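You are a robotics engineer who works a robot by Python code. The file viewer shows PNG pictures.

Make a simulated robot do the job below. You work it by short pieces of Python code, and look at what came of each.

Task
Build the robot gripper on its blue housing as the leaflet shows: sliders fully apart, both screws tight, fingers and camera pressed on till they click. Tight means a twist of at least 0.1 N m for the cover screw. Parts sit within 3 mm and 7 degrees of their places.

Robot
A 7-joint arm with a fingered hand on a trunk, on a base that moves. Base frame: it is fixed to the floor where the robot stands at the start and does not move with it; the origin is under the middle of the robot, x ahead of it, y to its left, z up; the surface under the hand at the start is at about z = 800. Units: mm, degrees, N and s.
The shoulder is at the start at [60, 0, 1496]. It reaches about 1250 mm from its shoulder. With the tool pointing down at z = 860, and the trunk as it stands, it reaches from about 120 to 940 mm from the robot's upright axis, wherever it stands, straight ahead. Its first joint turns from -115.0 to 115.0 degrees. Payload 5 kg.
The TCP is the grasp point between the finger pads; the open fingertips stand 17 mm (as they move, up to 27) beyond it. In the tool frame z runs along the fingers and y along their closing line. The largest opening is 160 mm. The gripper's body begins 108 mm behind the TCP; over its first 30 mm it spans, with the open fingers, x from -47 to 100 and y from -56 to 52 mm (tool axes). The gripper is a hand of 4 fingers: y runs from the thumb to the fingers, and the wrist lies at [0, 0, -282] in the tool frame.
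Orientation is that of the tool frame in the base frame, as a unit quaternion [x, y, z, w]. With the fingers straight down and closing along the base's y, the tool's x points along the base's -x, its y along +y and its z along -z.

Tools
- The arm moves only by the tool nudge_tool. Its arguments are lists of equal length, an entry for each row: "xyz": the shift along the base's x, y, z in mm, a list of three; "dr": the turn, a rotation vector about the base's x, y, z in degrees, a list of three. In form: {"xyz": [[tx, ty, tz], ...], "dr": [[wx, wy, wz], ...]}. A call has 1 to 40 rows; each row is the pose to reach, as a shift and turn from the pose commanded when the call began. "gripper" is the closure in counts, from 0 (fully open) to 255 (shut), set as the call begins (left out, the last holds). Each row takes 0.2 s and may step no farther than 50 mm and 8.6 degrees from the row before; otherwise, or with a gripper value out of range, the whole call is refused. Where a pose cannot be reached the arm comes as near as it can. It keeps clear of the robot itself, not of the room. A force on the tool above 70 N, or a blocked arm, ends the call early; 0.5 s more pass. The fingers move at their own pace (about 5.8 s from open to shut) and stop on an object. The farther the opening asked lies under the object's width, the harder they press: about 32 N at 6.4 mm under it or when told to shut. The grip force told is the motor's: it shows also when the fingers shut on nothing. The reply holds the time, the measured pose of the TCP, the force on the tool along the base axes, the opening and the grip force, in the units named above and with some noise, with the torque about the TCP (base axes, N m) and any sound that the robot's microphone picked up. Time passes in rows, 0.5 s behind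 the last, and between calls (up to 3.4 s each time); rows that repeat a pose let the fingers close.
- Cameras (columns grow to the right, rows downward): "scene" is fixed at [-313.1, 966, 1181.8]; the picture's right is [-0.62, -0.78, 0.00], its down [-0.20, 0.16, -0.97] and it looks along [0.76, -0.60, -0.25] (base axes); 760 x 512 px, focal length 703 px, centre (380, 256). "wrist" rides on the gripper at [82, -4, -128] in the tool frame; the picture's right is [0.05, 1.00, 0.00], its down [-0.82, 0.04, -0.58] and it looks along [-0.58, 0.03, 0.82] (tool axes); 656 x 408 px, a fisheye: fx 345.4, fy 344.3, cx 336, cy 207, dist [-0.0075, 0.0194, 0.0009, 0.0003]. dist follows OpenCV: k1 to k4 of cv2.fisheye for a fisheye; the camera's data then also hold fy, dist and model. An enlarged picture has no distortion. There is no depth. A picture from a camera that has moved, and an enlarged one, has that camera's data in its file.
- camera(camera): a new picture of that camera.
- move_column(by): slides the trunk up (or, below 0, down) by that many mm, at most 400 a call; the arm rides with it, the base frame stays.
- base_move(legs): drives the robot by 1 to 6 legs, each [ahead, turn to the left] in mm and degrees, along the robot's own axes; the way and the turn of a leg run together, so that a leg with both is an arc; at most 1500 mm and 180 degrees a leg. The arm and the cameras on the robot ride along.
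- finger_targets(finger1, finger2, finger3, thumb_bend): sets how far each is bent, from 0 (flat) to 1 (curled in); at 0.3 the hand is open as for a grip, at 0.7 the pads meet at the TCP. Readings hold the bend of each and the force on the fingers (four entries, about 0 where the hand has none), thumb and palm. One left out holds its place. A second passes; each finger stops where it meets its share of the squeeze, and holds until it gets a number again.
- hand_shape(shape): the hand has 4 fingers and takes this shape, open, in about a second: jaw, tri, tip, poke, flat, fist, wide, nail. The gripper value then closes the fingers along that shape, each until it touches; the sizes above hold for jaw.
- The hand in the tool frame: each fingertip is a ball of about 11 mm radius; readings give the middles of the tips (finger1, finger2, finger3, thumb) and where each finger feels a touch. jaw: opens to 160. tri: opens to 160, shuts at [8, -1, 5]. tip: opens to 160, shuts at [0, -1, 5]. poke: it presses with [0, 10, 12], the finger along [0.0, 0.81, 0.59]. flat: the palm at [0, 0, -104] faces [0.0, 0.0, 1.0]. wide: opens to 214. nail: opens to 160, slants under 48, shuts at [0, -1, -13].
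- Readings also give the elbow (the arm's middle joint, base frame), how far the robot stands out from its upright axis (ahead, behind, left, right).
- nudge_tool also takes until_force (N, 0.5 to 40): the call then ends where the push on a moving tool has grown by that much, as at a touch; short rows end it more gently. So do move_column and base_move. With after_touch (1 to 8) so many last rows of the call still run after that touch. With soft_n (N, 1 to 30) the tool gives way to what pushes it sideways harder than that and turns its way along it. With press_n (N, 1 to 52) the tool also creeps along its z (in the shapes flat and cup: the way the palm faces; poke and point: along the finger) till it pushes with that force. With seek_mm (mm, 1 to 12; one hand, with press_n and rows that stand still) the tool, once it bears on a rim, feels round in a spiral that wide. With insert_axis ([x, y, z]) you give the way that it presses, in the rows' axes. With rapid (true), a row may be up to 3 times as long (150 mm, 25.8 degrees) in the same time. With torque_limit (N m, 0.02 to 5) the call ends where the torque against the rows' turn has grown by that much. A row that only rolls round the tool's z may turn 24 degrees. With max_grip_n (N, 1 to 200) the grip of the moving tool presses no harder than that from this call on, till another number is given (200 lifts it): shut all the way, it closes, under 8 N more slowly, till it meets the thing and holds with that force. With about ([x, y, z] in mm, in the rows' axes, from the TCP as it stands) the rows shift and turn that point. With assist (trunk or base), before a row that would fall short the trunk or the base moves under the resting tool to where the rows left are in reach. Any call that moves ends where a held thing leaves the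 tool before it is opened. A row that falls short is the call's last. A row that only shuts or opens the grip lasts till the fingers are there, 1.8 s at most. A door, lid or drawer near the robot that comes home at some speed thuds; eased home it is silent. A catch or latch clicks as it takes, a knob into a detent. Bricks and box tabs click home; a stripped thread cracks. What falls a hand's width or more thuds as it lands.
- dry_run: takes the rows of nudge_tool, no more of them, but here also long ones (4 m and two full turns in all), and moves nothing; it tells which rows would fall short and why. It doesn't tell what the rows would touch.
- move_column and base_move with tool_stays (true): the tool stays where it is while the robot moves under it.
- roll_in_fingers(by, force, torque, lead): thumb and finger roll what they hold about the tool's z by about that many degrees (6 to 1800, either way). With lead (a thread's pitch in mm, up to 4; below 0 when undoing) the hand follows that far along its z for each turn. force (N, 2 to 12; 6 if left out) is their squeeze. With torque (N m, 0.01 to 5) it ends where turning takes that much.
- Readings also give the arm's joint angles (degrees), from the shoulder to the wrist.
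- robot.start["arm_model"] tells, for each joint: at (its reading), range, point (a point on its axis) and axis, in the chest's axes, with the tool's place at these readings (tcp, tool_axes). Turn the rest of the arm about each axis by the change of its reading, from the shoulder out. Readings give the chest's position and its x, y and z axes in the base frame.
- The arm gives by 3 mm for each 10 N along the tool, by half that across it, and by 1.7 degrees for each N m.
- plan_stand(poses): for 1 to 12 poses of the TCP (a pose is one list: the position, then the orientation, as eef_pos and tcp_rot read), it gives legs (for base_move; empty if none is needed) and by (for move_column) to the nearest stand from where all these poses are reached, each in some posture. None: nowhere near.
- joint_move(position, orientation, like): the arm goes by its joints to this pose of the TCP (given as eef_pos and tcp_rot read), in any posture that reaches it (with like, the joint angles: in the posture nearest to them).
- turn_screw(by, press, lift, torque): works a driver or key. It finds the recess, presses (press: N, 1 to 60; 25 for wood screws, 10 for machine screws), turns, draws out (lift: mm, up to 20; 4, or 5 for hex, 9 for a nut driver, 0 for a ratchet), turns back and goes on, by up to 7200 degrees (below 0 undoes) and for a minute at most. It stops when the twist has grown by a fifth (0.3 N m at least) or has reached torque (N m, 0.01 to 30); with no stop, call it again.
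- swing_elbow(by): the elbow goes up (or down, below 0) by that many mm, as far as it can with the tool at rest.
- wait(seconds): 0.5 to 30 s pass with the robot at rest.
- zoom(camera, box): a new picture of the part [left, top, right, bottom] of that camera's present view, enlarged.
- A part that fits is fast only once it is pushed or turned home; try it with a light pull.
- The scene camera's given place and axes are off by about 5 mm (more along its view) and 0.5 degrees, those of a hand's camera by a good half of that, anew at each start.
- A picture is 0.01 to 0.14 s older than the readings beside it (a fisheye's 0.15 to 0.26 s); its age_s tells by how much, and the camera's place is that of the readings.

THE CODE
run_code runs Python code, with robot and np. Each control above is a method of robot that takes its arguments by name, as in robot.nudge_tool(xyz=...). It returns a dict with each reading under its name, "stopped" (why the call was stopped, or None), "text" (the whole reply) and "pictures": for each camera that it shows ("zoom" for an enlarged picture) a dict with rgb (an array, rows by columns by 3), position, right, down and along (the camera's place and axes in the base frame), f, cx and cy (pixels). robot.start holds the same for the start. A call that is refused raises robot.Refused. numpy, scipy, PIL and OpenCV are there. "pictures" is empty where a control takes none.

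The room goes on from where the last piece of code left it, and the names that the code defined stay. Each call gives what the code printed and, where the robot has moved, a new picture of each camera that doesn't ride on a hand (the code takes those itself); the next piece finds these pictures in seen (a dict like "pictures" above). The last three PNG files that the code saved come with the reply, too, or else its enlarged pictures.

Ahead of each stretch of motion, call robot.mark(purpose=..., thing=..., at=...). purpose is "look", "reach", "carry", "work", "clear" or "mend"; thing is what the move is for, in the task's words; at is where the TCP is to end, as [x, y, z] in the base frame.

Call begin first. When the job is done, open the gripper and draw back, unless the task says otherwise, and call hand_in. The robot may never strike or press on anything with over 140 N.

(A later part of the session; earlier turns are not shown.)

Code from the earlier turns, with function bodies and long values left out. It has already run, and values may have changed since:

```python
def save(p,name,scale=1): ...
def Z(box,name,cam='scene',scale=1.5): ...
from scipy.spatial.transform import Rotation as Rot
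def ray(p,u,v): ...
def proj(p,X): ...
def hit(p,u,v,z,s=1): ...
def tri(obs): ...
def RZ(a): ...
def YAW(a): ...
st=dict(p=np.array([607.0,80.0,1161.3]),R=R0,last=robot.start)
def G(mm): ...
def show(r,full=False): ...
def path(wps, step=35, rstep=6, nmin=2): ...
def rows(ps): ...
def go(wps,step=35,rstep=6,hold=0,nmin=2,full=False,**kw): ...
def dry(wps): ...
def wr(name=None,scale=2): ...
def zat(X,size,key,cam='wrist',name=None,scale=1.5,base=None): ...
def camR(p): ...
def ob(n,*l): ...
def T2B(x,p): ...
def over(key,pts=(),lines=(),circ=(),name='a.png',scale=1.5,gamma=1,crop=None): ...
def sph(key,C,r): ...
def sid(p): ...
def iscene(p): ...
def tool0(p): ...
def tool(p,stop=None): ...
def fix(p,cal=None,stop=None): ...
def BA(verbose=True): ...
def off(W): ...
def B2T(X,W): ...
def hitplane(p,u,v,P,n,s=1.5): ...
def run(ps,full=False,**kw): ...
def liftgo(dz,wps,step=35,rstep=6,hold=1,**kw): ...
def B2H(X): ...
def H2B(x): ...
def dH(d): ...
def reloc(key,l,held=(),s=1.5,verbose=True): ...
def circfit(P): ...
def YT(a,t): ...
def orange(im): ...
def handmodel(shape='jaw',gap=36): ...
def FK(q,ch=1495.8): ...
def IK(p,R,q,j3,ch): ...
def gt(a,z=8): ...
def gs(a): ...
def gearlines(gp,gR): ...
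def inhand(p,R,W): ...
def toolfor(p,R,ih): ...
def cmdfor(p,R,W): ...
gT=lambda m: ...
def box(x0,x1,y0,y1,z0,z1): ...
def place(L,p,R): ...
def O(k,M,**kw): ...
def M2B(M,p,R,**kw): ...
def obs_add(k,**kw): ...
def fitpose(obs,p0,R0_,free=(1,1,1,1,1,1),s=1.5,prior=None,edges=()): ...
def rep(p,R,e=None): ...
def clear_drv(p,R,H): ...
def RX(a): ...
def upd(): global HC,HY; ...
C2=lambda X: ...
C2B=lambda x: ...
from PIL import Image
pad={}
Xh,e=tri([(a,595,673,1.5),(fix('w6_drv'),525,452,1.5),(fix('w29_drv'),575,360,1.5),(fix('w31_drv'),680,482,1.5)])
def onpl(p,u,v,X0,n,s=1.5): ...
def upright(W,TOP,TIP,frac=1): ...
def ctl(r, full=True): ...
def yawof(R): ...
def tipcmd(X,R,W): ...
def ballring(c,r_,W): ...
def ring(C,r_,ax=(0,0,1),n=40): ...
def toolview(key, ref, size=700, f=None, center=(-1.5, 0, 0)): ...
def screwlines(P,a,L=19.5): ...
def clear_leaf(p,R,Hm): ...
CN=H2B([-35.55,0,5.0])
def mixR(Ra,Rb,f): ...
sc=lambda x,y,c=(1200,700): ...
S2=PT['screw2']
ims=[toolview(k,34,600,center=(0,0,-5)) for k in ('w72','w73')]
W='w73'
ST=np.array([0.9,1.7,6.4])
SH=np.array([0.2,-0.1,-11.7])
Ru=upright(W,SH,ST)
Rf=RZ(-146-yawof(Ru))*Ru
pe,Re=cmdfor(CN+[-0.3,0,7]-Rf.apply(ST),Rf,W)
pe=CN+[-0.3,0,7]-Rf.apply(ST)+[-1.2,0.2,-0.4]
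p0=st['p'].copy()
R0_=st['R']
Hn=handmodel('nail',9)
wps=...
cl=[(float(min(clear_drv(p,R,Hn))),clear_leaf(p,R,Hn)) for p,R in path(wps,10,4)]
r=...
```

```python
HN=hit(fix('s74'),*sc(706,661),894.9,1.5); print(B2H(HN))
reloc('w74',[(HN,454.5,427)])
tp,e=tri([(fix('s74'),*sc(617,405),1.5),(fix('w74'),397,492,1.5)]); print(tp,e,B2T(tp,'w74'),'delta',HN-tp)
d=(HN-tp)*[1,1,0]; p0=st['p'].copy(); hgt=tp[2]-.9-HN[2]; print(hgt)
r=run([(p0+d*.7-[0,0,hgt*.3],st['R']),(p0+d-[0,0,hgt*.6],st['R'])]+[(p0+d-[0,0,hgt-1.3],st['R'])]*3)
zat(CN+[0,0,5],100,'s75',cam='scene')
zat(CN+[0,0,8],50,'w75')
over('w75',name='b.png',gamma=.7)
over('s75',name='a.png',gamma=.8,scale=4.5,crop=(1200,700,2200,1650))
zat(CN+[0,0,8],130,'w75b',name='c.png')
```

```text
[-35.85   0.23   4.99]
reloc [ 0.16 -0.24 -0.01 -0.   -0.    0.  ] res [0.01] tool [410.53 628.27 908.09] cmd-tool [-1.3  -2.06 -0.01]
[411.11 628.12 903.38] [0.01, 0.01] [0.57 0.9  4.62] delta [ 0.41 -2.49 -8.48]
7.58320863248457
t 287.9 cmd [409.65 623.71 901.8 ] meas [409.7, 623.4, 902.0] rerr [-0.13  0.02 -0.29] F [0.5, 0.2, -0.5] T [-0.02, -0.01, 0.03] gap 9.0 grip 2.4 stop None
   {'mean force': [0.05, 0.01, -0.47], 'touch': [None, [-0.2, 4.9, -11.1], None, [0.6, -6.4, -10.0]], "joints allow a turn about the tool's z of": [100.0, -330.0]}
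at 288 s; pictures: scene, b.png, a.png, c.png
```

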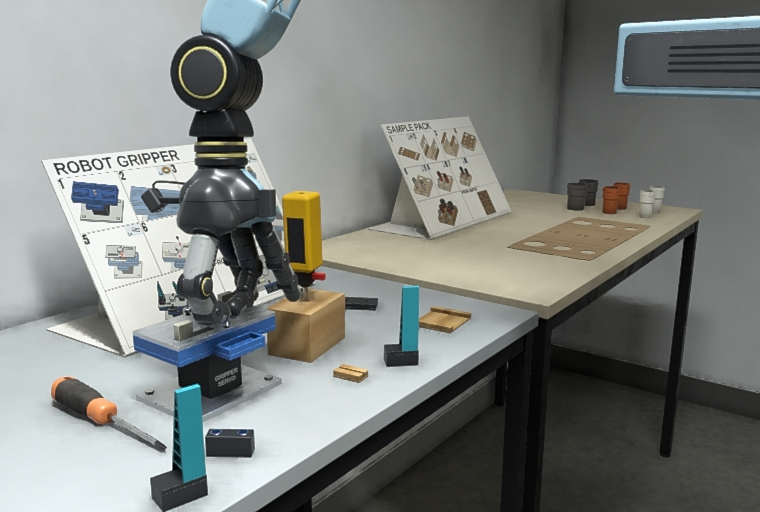

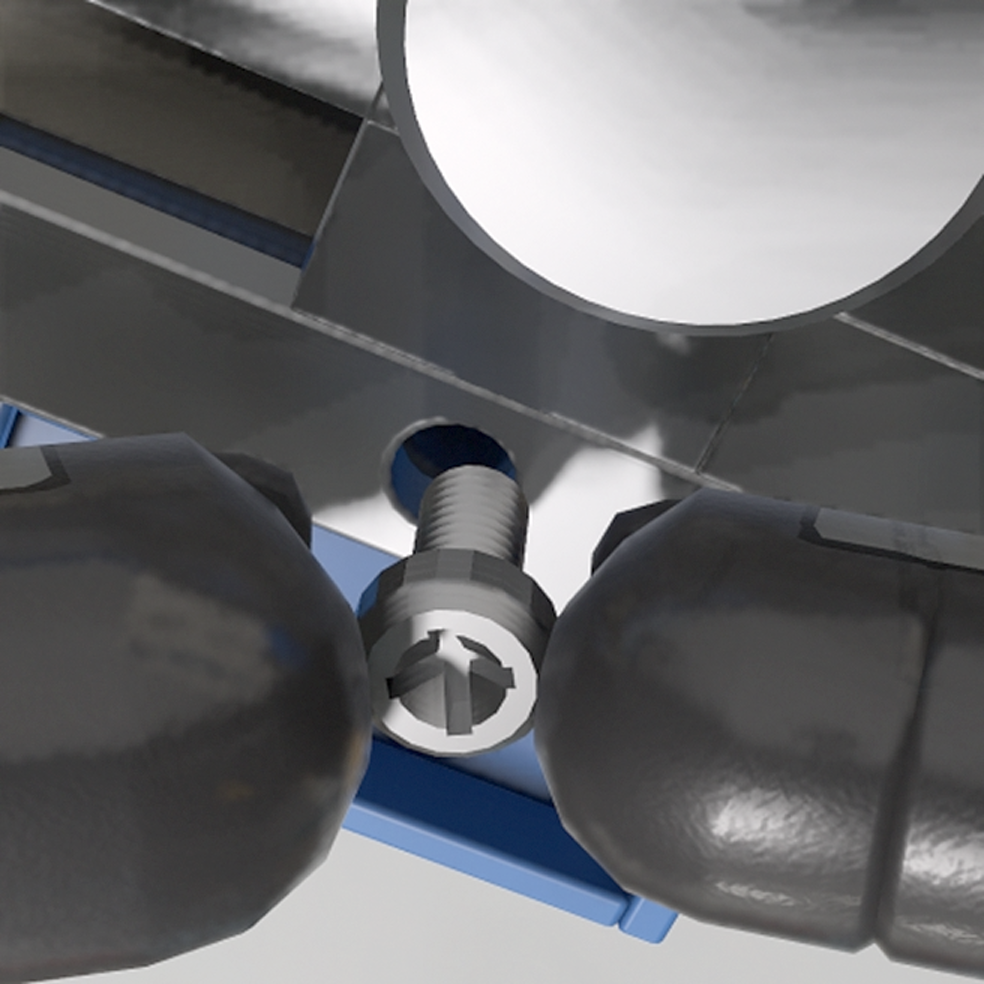

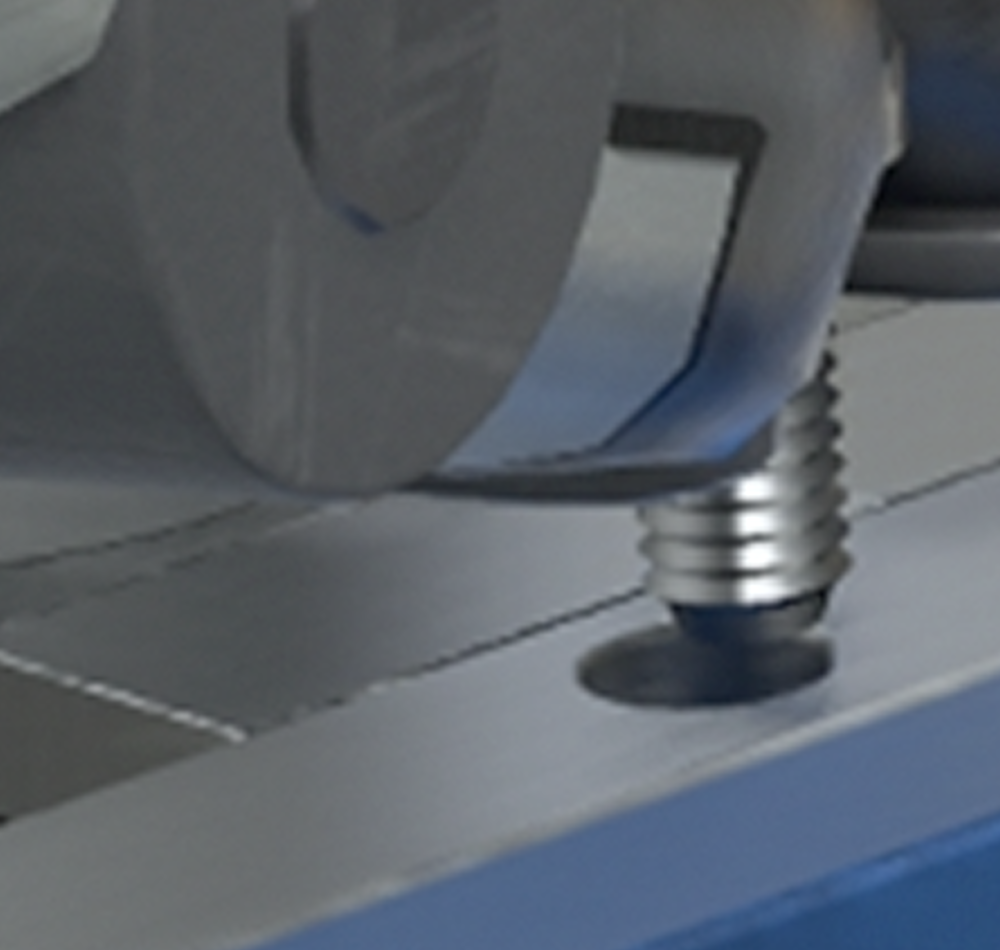

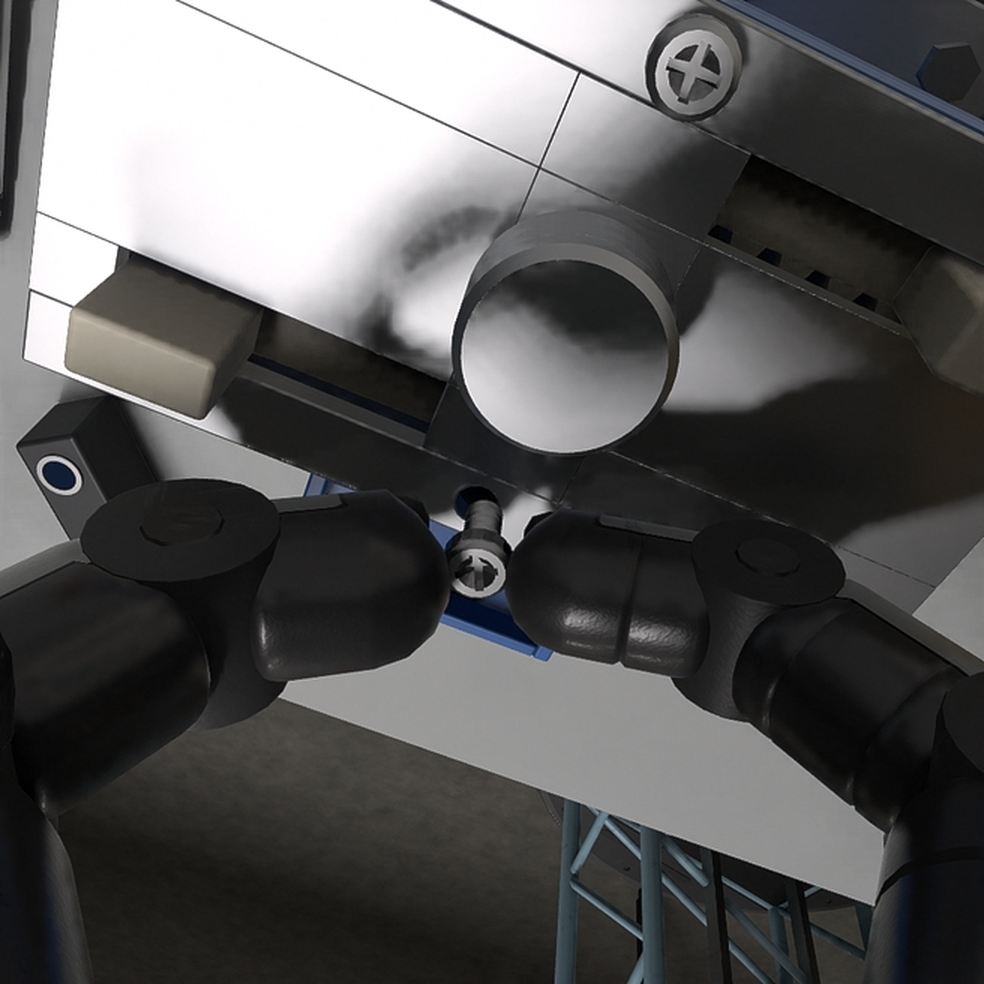

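```python
reloc('w75',[(HN,450,478)])
tp,e=tri([(fix('s75'),*sc(748,570),1.5),(fix('w75'),474,509,1.5)]); print(tp,e,B2T(tp,'w75'),'delta',HN-tp)
def split(d,p):
    er=np.r_[p[0]-60,p[1],0]; er/=np.linalg.norm(er); et=np.cross([0,0,1],er); return d@er,d@et,er,et
dr_,dt_,er,et=split(HN-tp,tp); print(dr_,dt_)
p0=st['p'].copy(); d=er*dr_*.6+et*0.4
r=run([(p0+d-[0,0,.4],st['R'])]*3)
zat(CN+[0,0,5],100,'s76',cam='scene')
zat(CN+[0,0,8],50,'w76')
over('w76',name='b.png',gamma=.7)
over('s76',name='a.png',gamma=.8,scale=4.5,crop=(1200,700,2200,1650))
```

```text
reloc [ 2.18  0.63 -1.48  0.   -0.   -0.  ] res [0.06] tool [410.96 623.89 901.04] cmd-tool [-1.31 -0.17  0.76]
[411.99 624.   897.14] [0.06, 0.06] [1.08 0.85 3.79] delta [-0.47  1.63 -2.24]
1.1861358206242911 1.212369905157765
t 288.6 cmd [409.65 624.53 901.4 ] meas [409.8, 623.7, 901.6] rerr [-0.13  0.02 -0.29] F [0.7, 0.0, -0.5] T [0.01, 0.0, 0.0] gap 9.0 grip 2.0 stop None
   {'mean force': [-0.12, -0.05, 0.02], 'touch': [None, [0.2, 4.4, -12.1], None, [0.8, -6.3, -10.5]], "joints allow a turn about the tool's z of": [100.0, -330.0]}
at 289 s; pictures: scene, b.png, a.png
```

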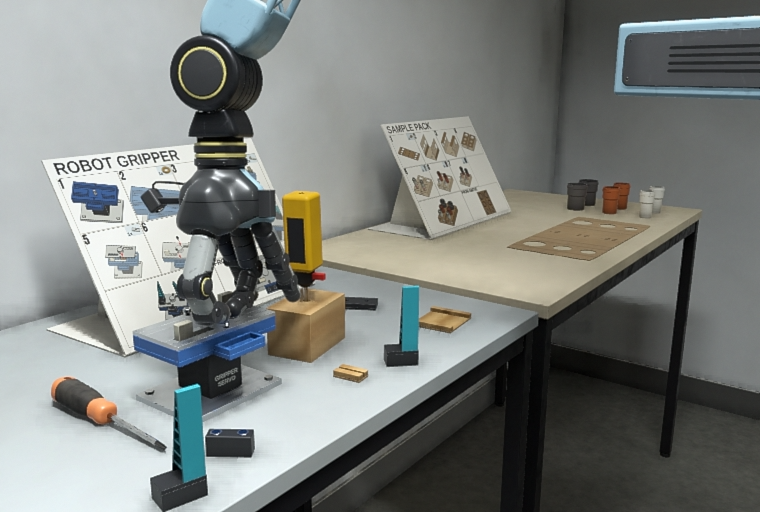

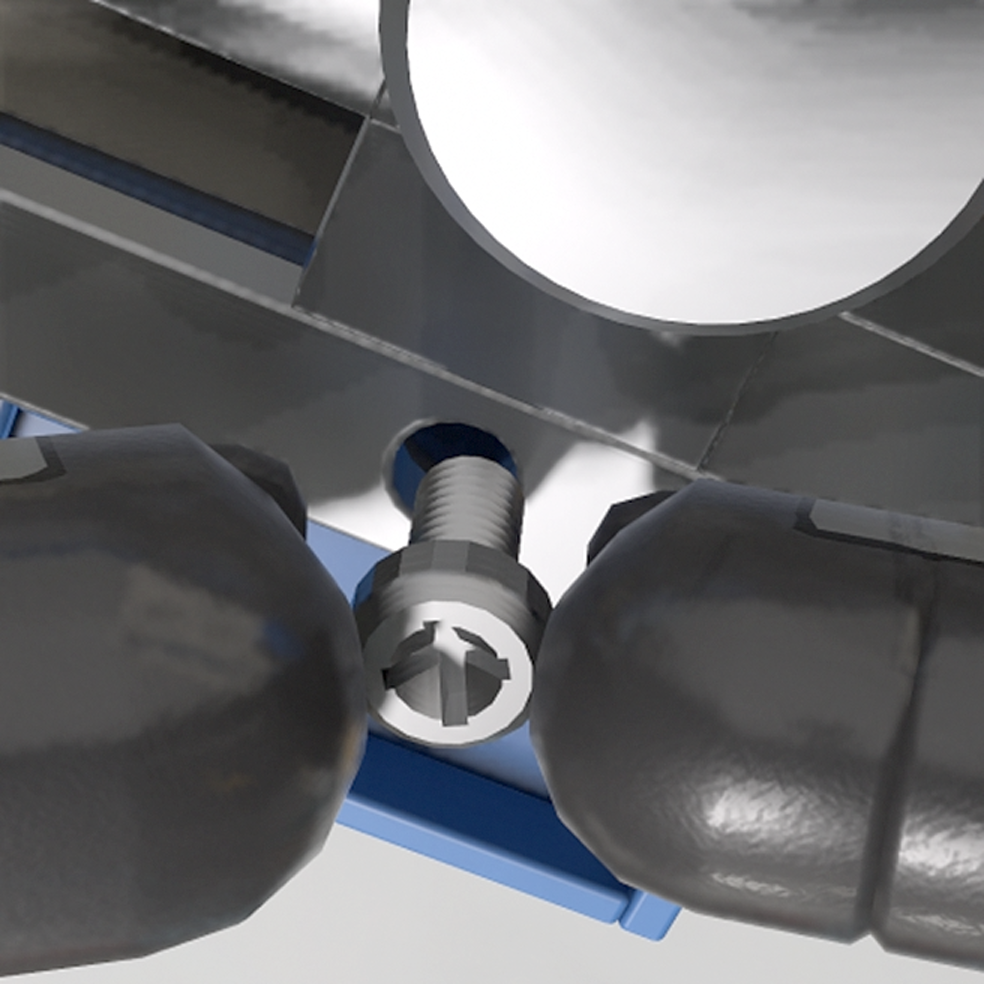

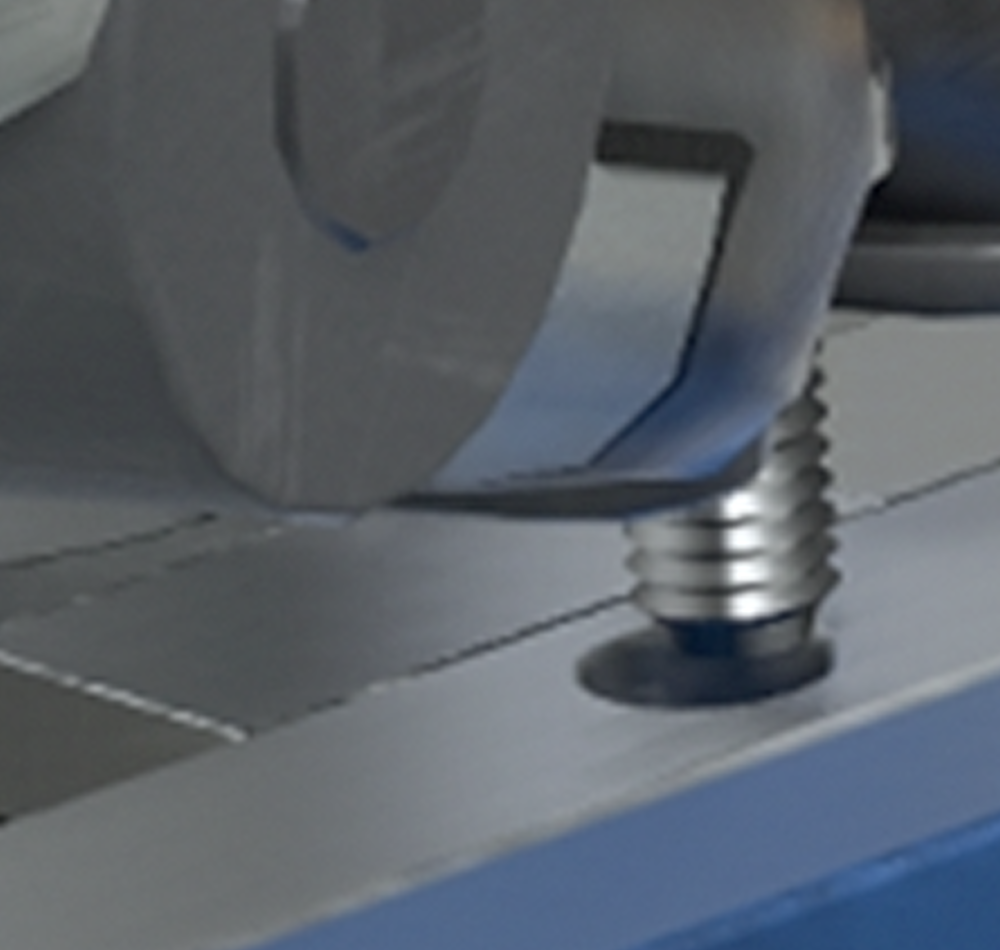

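```python
reloc('w76',[(HN,452,477)])
tp,e=tri([(fix('s76'),*sc(735,586),1.5),(fix('w76'),469,500,1.5)]); print(tp,e,B2T(tp,'w76'),'delta',HN-tp)
p0=st['p'].copy(); d=(HN-tp)*[.8,.8,0]
r=run([(p0+d,st['R'])]+[(p0+d-[0,0,z],st['R']) for z in (0.6,1.8,3,4.2,4.2,4.2)])
print(r['fingertips'],r.get('touch'),r['finger forces'])
zat(CN+[0,0,5],100,'s77',cam='scene')
zat(CN+[0,0,8],50,'w77')
over('w77',name='b.png',gamma=.7)
over('s77',name='a.png',gamma=.8,scale=4.5,crop=(1300,700,2300,1650))
```

```text
reloc [ 2.06  0.81 -1.46  0.   -0.   -0.  ] res [0.06] tool [410.92 624.36 900.66] cmd-tool [-1.27  0.17  0.73]
[411.93 624.48 896.77] [0.08, 0.08] [1.06 0.84 3.79] delta [-0.41  1.15 -1.87]
t 290.1 cmd [409.32 625.45 897.2 ] meas [409.3, 625.6, 897.5] rerr [-0.13  0.02 -0.29] F [-0.1, -1.1, 0.2] T [0.01, 0.03, 0.0] gap 9.0 grip 2.3 stop None
   {'mean force': [0.33, -0.06, 0.52], 'touch': [None, [0.5, 4.9, -12.2], None, [0.6, -5.8, -11.4]], "joints allow a turn about the tool's z of": [100.0, -330.0]}
[[30.6, 115.7, -7.3], [-0.8, 14.3, -12.1], [-30.0, 119.6, -10.2], [0.1, -16.8, -13.8]] [None, [0.5, 4.9, -12.2], None, [0.6, -5.8, -11.4]] [0.1, 1.0, 0.0, 0.0, 0.9, 0.1]
at 290 s; pictures: scene, b.png, a.png
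```

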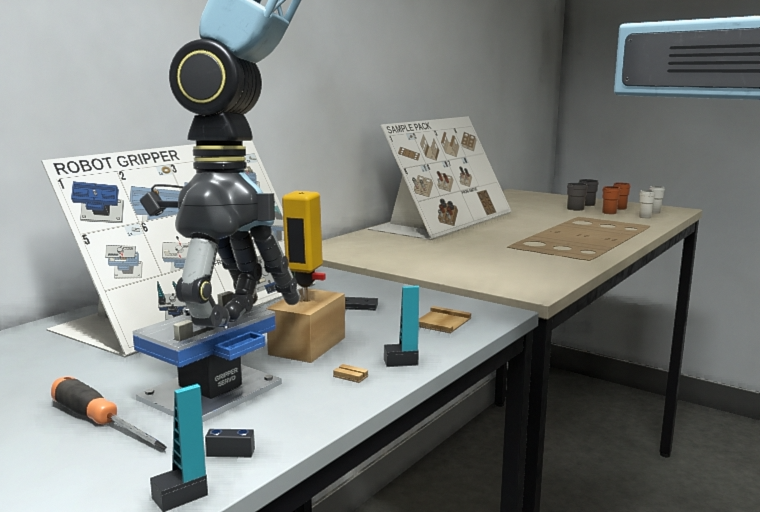

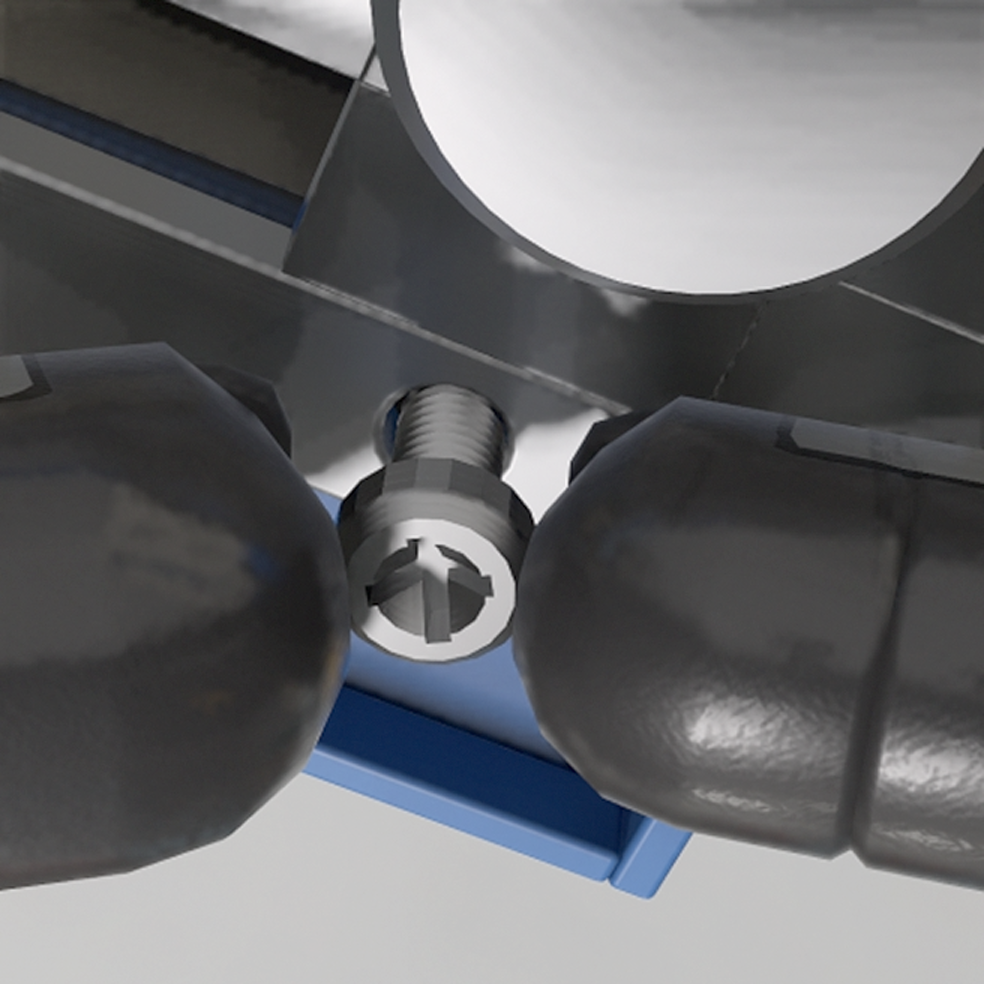

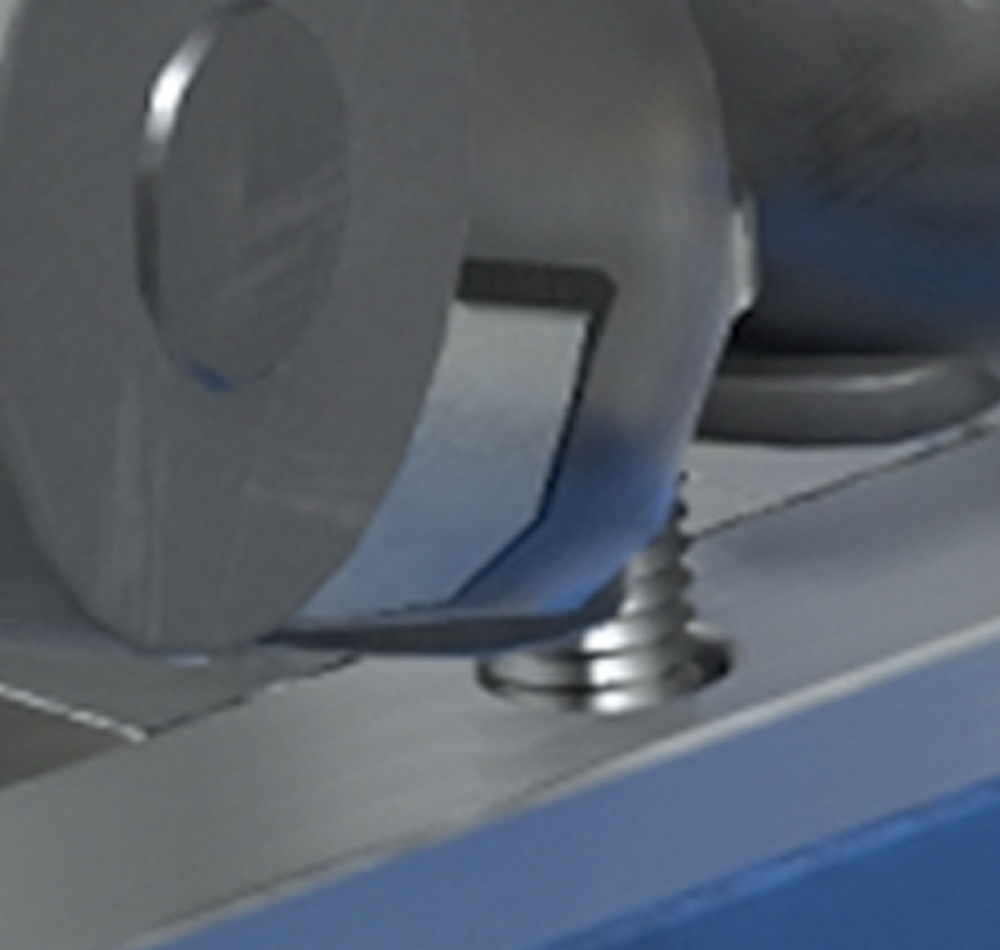

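```python
p0=st['p'].copy()
r=run([(p0-[0,0,1.1],st['R'])])
robot.mark(purpose='clear',thing='second screw',at=[409,626,955])
p0=st['p'].copy(); Rg=YAW(-151.5); R0_=st['R']
r=run([(p0+[0,0,z],R0_) for z in (0,0.3,2,6,14,26)]+[(p0+[0,0,42],mixR(R0_,Rg,.3)),(p0+[0,0,56],mixR(R0_,Rg,.6))],gripper=G(24))
zat(CN+[0,0,5],100,'s78',cam='scene')
over('s78',name='a.png')
zat([499,457,945],290,'s78_drv',cam='scene',name='b.png')
zat([499,457,975],170,'w78_drv',name='c.png')
```

```text
t 290.6 cmd [409.32 625.45 896.1 ] meas [408.1, 625.0, 895.8] rerr [-0.13  0.02 -0.29] F [0.0, 0.2, 0.1] T [0.01, -0.05, -0.02] gap 9.0 grip 1.4 stop None
   {'touch': [None, [0.7, 4.4, -11.4], None, [1.3, -5.7, -11.3]], "joints allow a turn about the tool's z of": [100.0, -330.0]}
t 293.7 cmd [409.32 625.45 952.1 ] meas [409.7, 625.0, 952.4] rerr [ 0.29  0.14 -0.1 ] F [-0.6, -0.7, 0.3] T [0.01, 0.02, 0.05] gap 22.7 grip 0.1 stop None
   {"joints allow a turn about the tool's z of": [100.0, -340.0]}
at 294 s; pictures: scene, a.png, b.png, c.png
```

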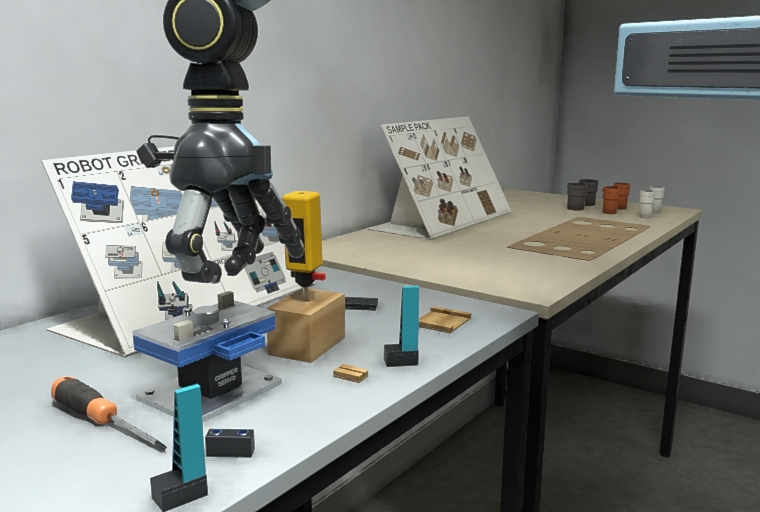

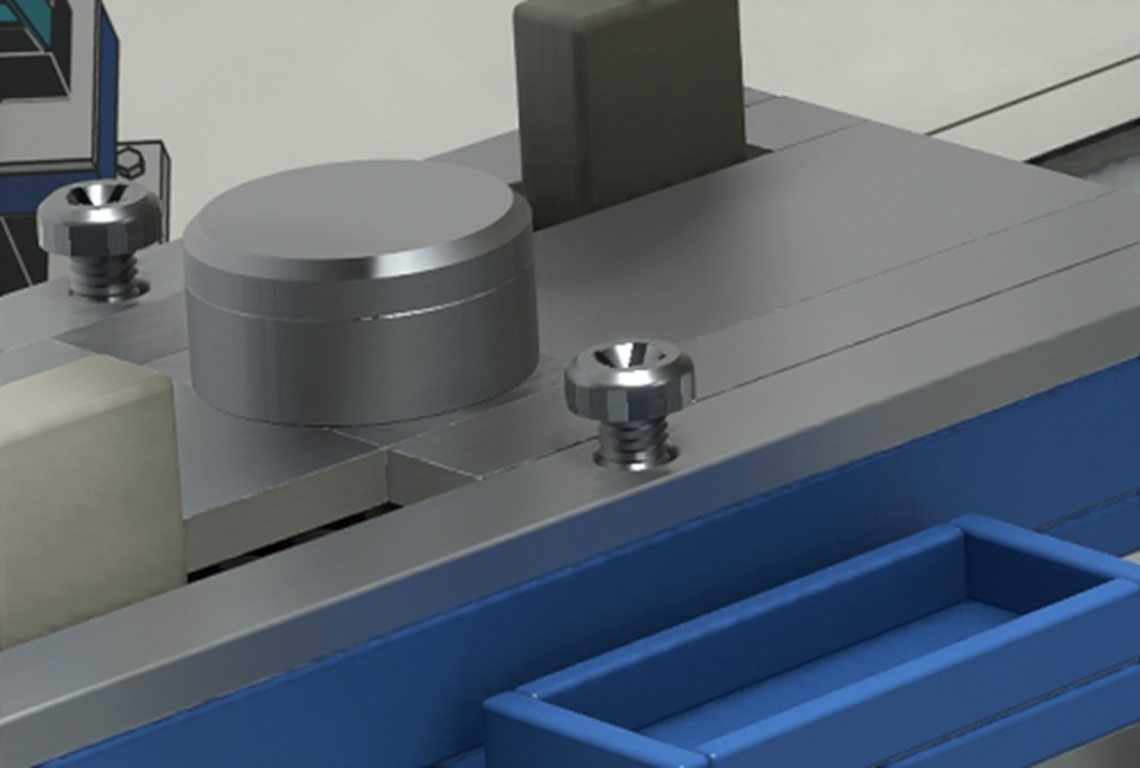

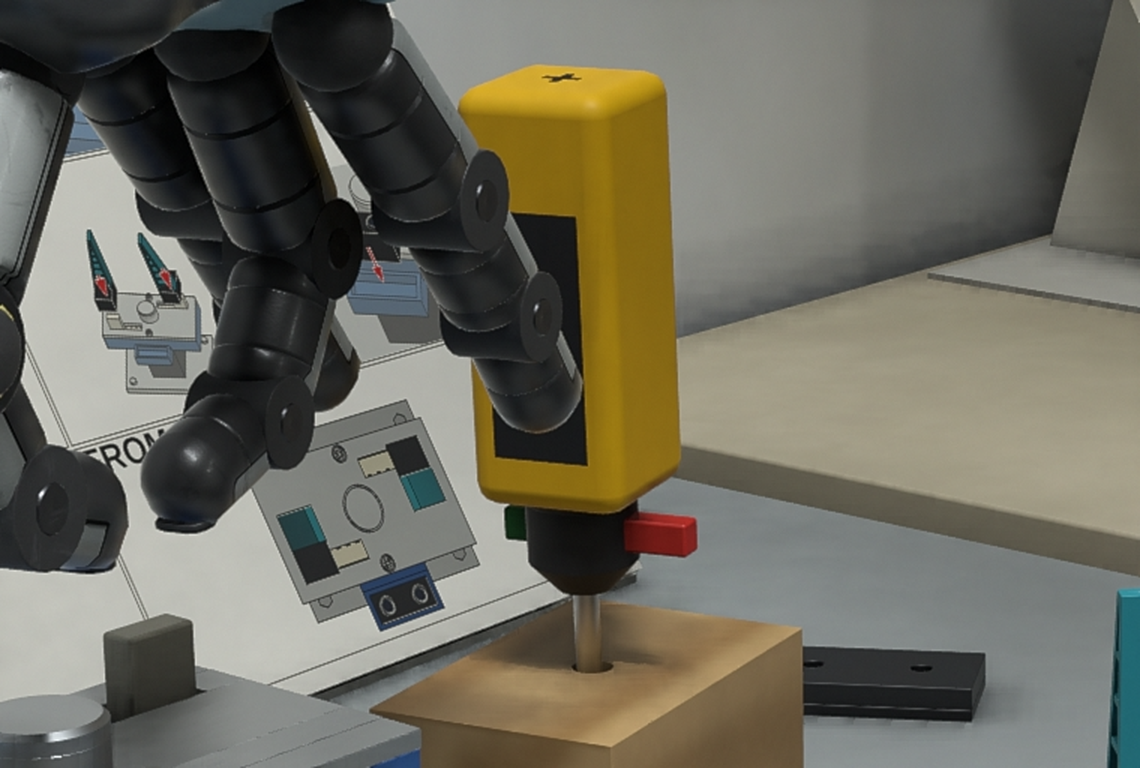

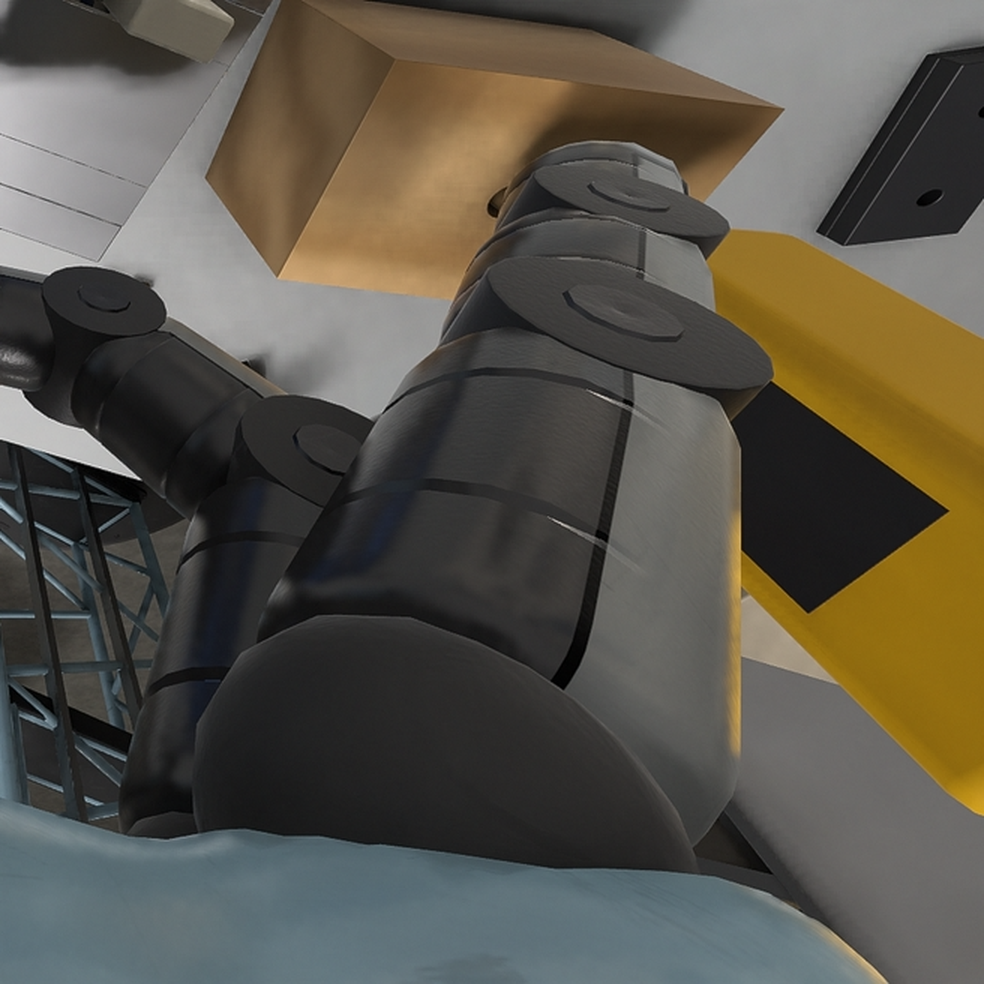

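```python
X,e=tri([(fix('s78_drv'),576,216,1.5),(fix('w78_drv'),808,613,1.5)]); print(X,e,X-pad['tn'])
X2=hit(fix('w78_drv'),948,511,X[2],1.5); print(X2,np.degrees(np.arctan2(*(X2-X)[1::-1])),np.linalg.norm(X2-X))
print('top',hit(fix('s78_drv'),561,78,1027.1,1.5))
DRV=np.array([499.0,457.2])+((X+X2)/2-(pad['tn']+pad['tf'])/2)[:2]*.85; print(DRV)
robot.mark(purpose='reach',thing='electric screwdriver',at=[float(DRV[0]),float(DRV[1]),962])
r=robot.hand_shape(shape='jaw'); show(r)
pe=np.r_[DRV,989]+[-1.6,-0.8,0]; p0=st['p'].copy()
wps=[(p0+[3,-3,70],Rg),([435,580,1075],Rg),(pe+[-8,14,88],Rg),(pe+[0,0,70],Rg),(pe,Rg)]
ps=path(wps,22,6); print([float(clear_drv(p,R,handmodel(gap=max(62,160-5.4*(i+1))))[0]) for i,(p,R) in enumerate(ps)])
r=go(wps,22,6,hold=3,gripper=G(62),max_grip_n=200)
zat([499,457,945],290,'s79',cam='scene',name='a.png')
zat(np.r_[DRV,1027],60,'w79_top',name='b.png')
zat([500,457,890],170,'w79',name='c.png')
```

```text
[477.35 472.25 998.23] [1.74, 1.74] [-0.85  3.48  1.9 ]
[499.78 481.43 998.23] 22.263426269646654 24.236328489761505
top [ 498.83  462.83 1027.1 ]
[498.24 458.6 ]
t 294.6 cmd [409.32 625.45 952.1 ] meas [409.5, 626.7, 952.3] rerr [0.29 0.14 0.01] F [0.2, 0.3, -0.1] T [0.01, -0.01, 0.01] gap 159.3 grip 0.0 stop None
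[41.6, 43.5, 45.5, 45.8, 41.2, 43.0, 45.9, 35.4, 29.2, 29.0, 29.4, 30.1, 30.8, 24.0, 14.5, 11.8, 9.1, 6.4]
t 299.2 cmd [496.64 457.8  989.  ] meas [495.3, 455.4, 989.4] rerr [ 0.11  0.03 -0.15] F [0.0, 0.8, 0.6] T [0.0, 0.02, 0.0] gap 62.6 grip 0.0 stop None
   {'mean force': [-0.13, -0.04, -0.04], "joints allow a turn about the tool's z of": [120.0, -330.0]}
at 299 s; pictures: scene, a.png, b.png, c.png
```

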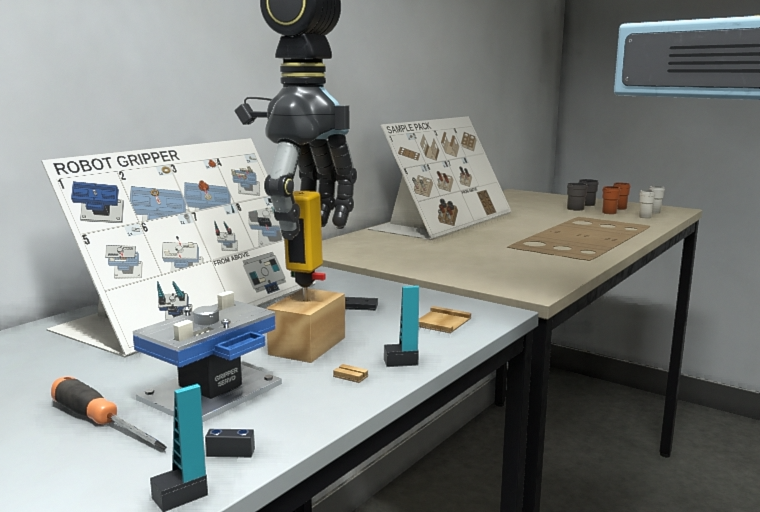

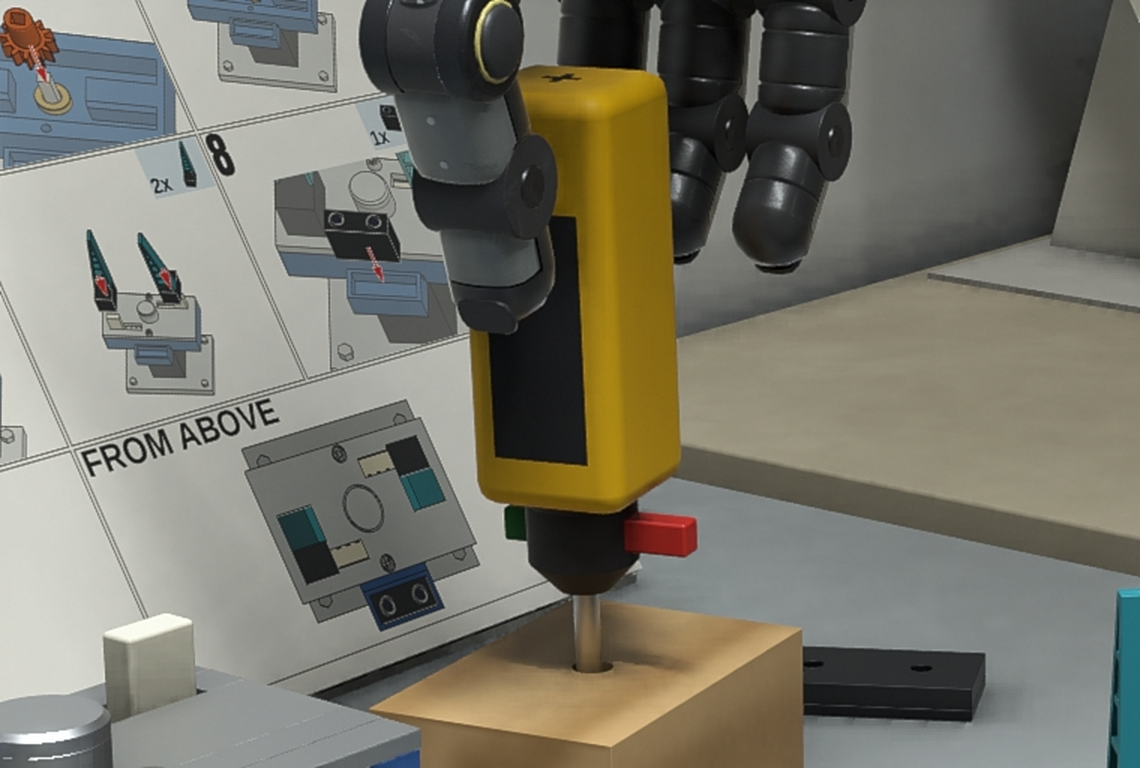

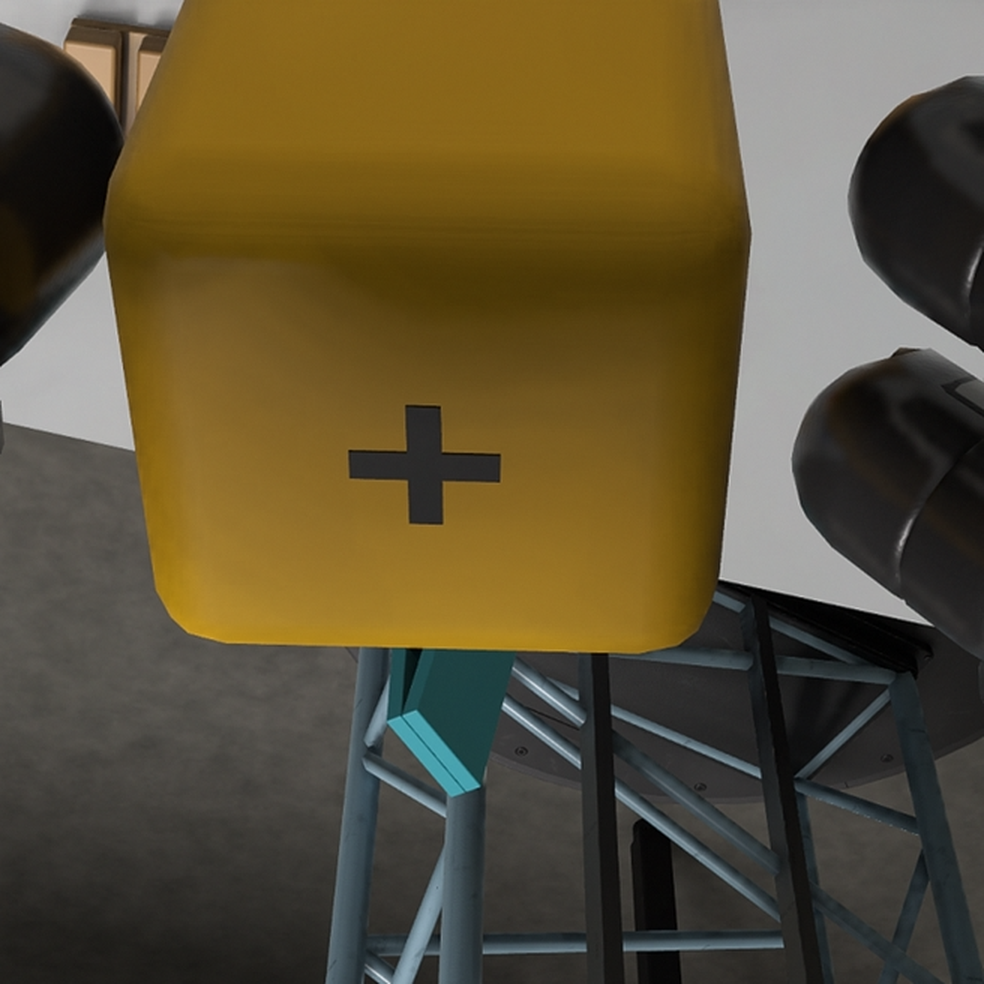

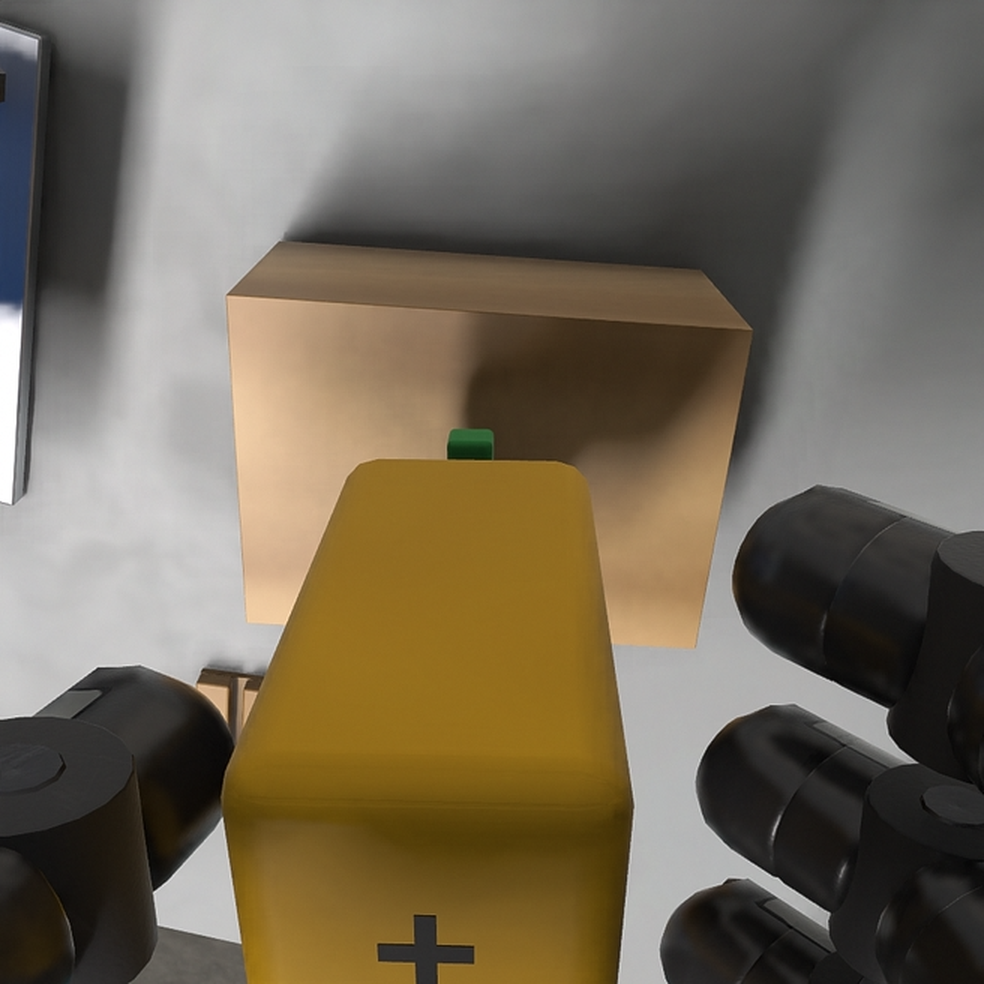

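```python
reloc('w79',[('bl_tfl',227,294),('bl_tl',247,623),('bl_tr',696,648),('bl_tfr',752,330)])
top,e=tri([(fix('s79'),561,78,1.5),(fix('w79_top'),424.5,466,1.5)]); print(top,e,B2T(top,'w79'),B2T(Xh,'w79'))
bot=np.r_[Xh[:2],835.]; axd=(bot-top)/np.linalg.norm(bot-top); at=Rg.inv().apply(axd); print(at)
Rg2=RZ(1.2)*Rg*Rot.from_rotvec([-at[1]*.3,at[0]*.8,0]); print(Rg2.inv().apply(axd))
C=top+axd*(top[2]-961.8)/-axd[2]; C=C+Rg.apply([0,0.3,0]); print(C)
pg,Rgc=cmdfor(C,Rg2,'w79')
r=go([(pg,Rgc)],12,hold=0,gripper=G(50))
r=run([(pg,Rgc)]*3,gripper=255,max_grip_n=200)
print(r['fingertips'],r['finger forces'])
zat([499,457,945],290,'s80',cam='scene',name='a.png')
zat(st['p']+[0,0,10],120,'w80',name='b.png')
```

```text
reloc [ 2.01  2.26  0.26 -0.06  0.03  0.11] res [0.21 0.15 0.57 0.63] tool [496.99 457.39 988.84] cmd-tool [-0.34  0.42  0.16]
[ 498.9   463.05 1026.95] [0.27, 0.27] [  4.3   -4.1  -38.12] [  2.69   1.17 118.11]
[-0.01  0.03  1.  ]
[-0.    0.02  1.  ]
[499.3  460.93 961.8 ]
t 300.4 cmd [498.96 461.35 961.96] meas [498.4, 460.4, 961.6] rerr [-0.12 -0.01 -0.17] F [0.1, 0.4, -0.2] T [-0.04, -0.01, 0.0] gap 50.2 grip 0.0 stop None
   {"joints allow a turn about the tool's z of": [120.0, -330.0]}
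t 304.3 cmd [498.96 461.35 961.96] meas [498.4, 460.3, 961.1] rerr [-0.23 -0.04 -0.17] F [-1.0, -0.4, 0.0] T [-0.07, 0.06, -0.02] gap 23.2 grip 32.4 stop None
   {'mean force': [-0.12, -0.38, 0.03], 'touch': [[20.4, 22.4, -11.7], [-0.2, 24.5, 5.5], [-20.4, 21.9, -11.6], [0.6, -16.9, 3.1]], "joints allow a turn about the tool's z of": [120.0, -330.0]}
[[30.1, 1.1, 2.9], [0.0, 31.4, 5.1], [-29.7, 4.9, 4.0], [0.3, -27.7, 3.5]] [5.5, 14.1, 7.1, 0.1, 24.7, 0.0]
at 304 s; pictures: scene, a.png, b.png
```

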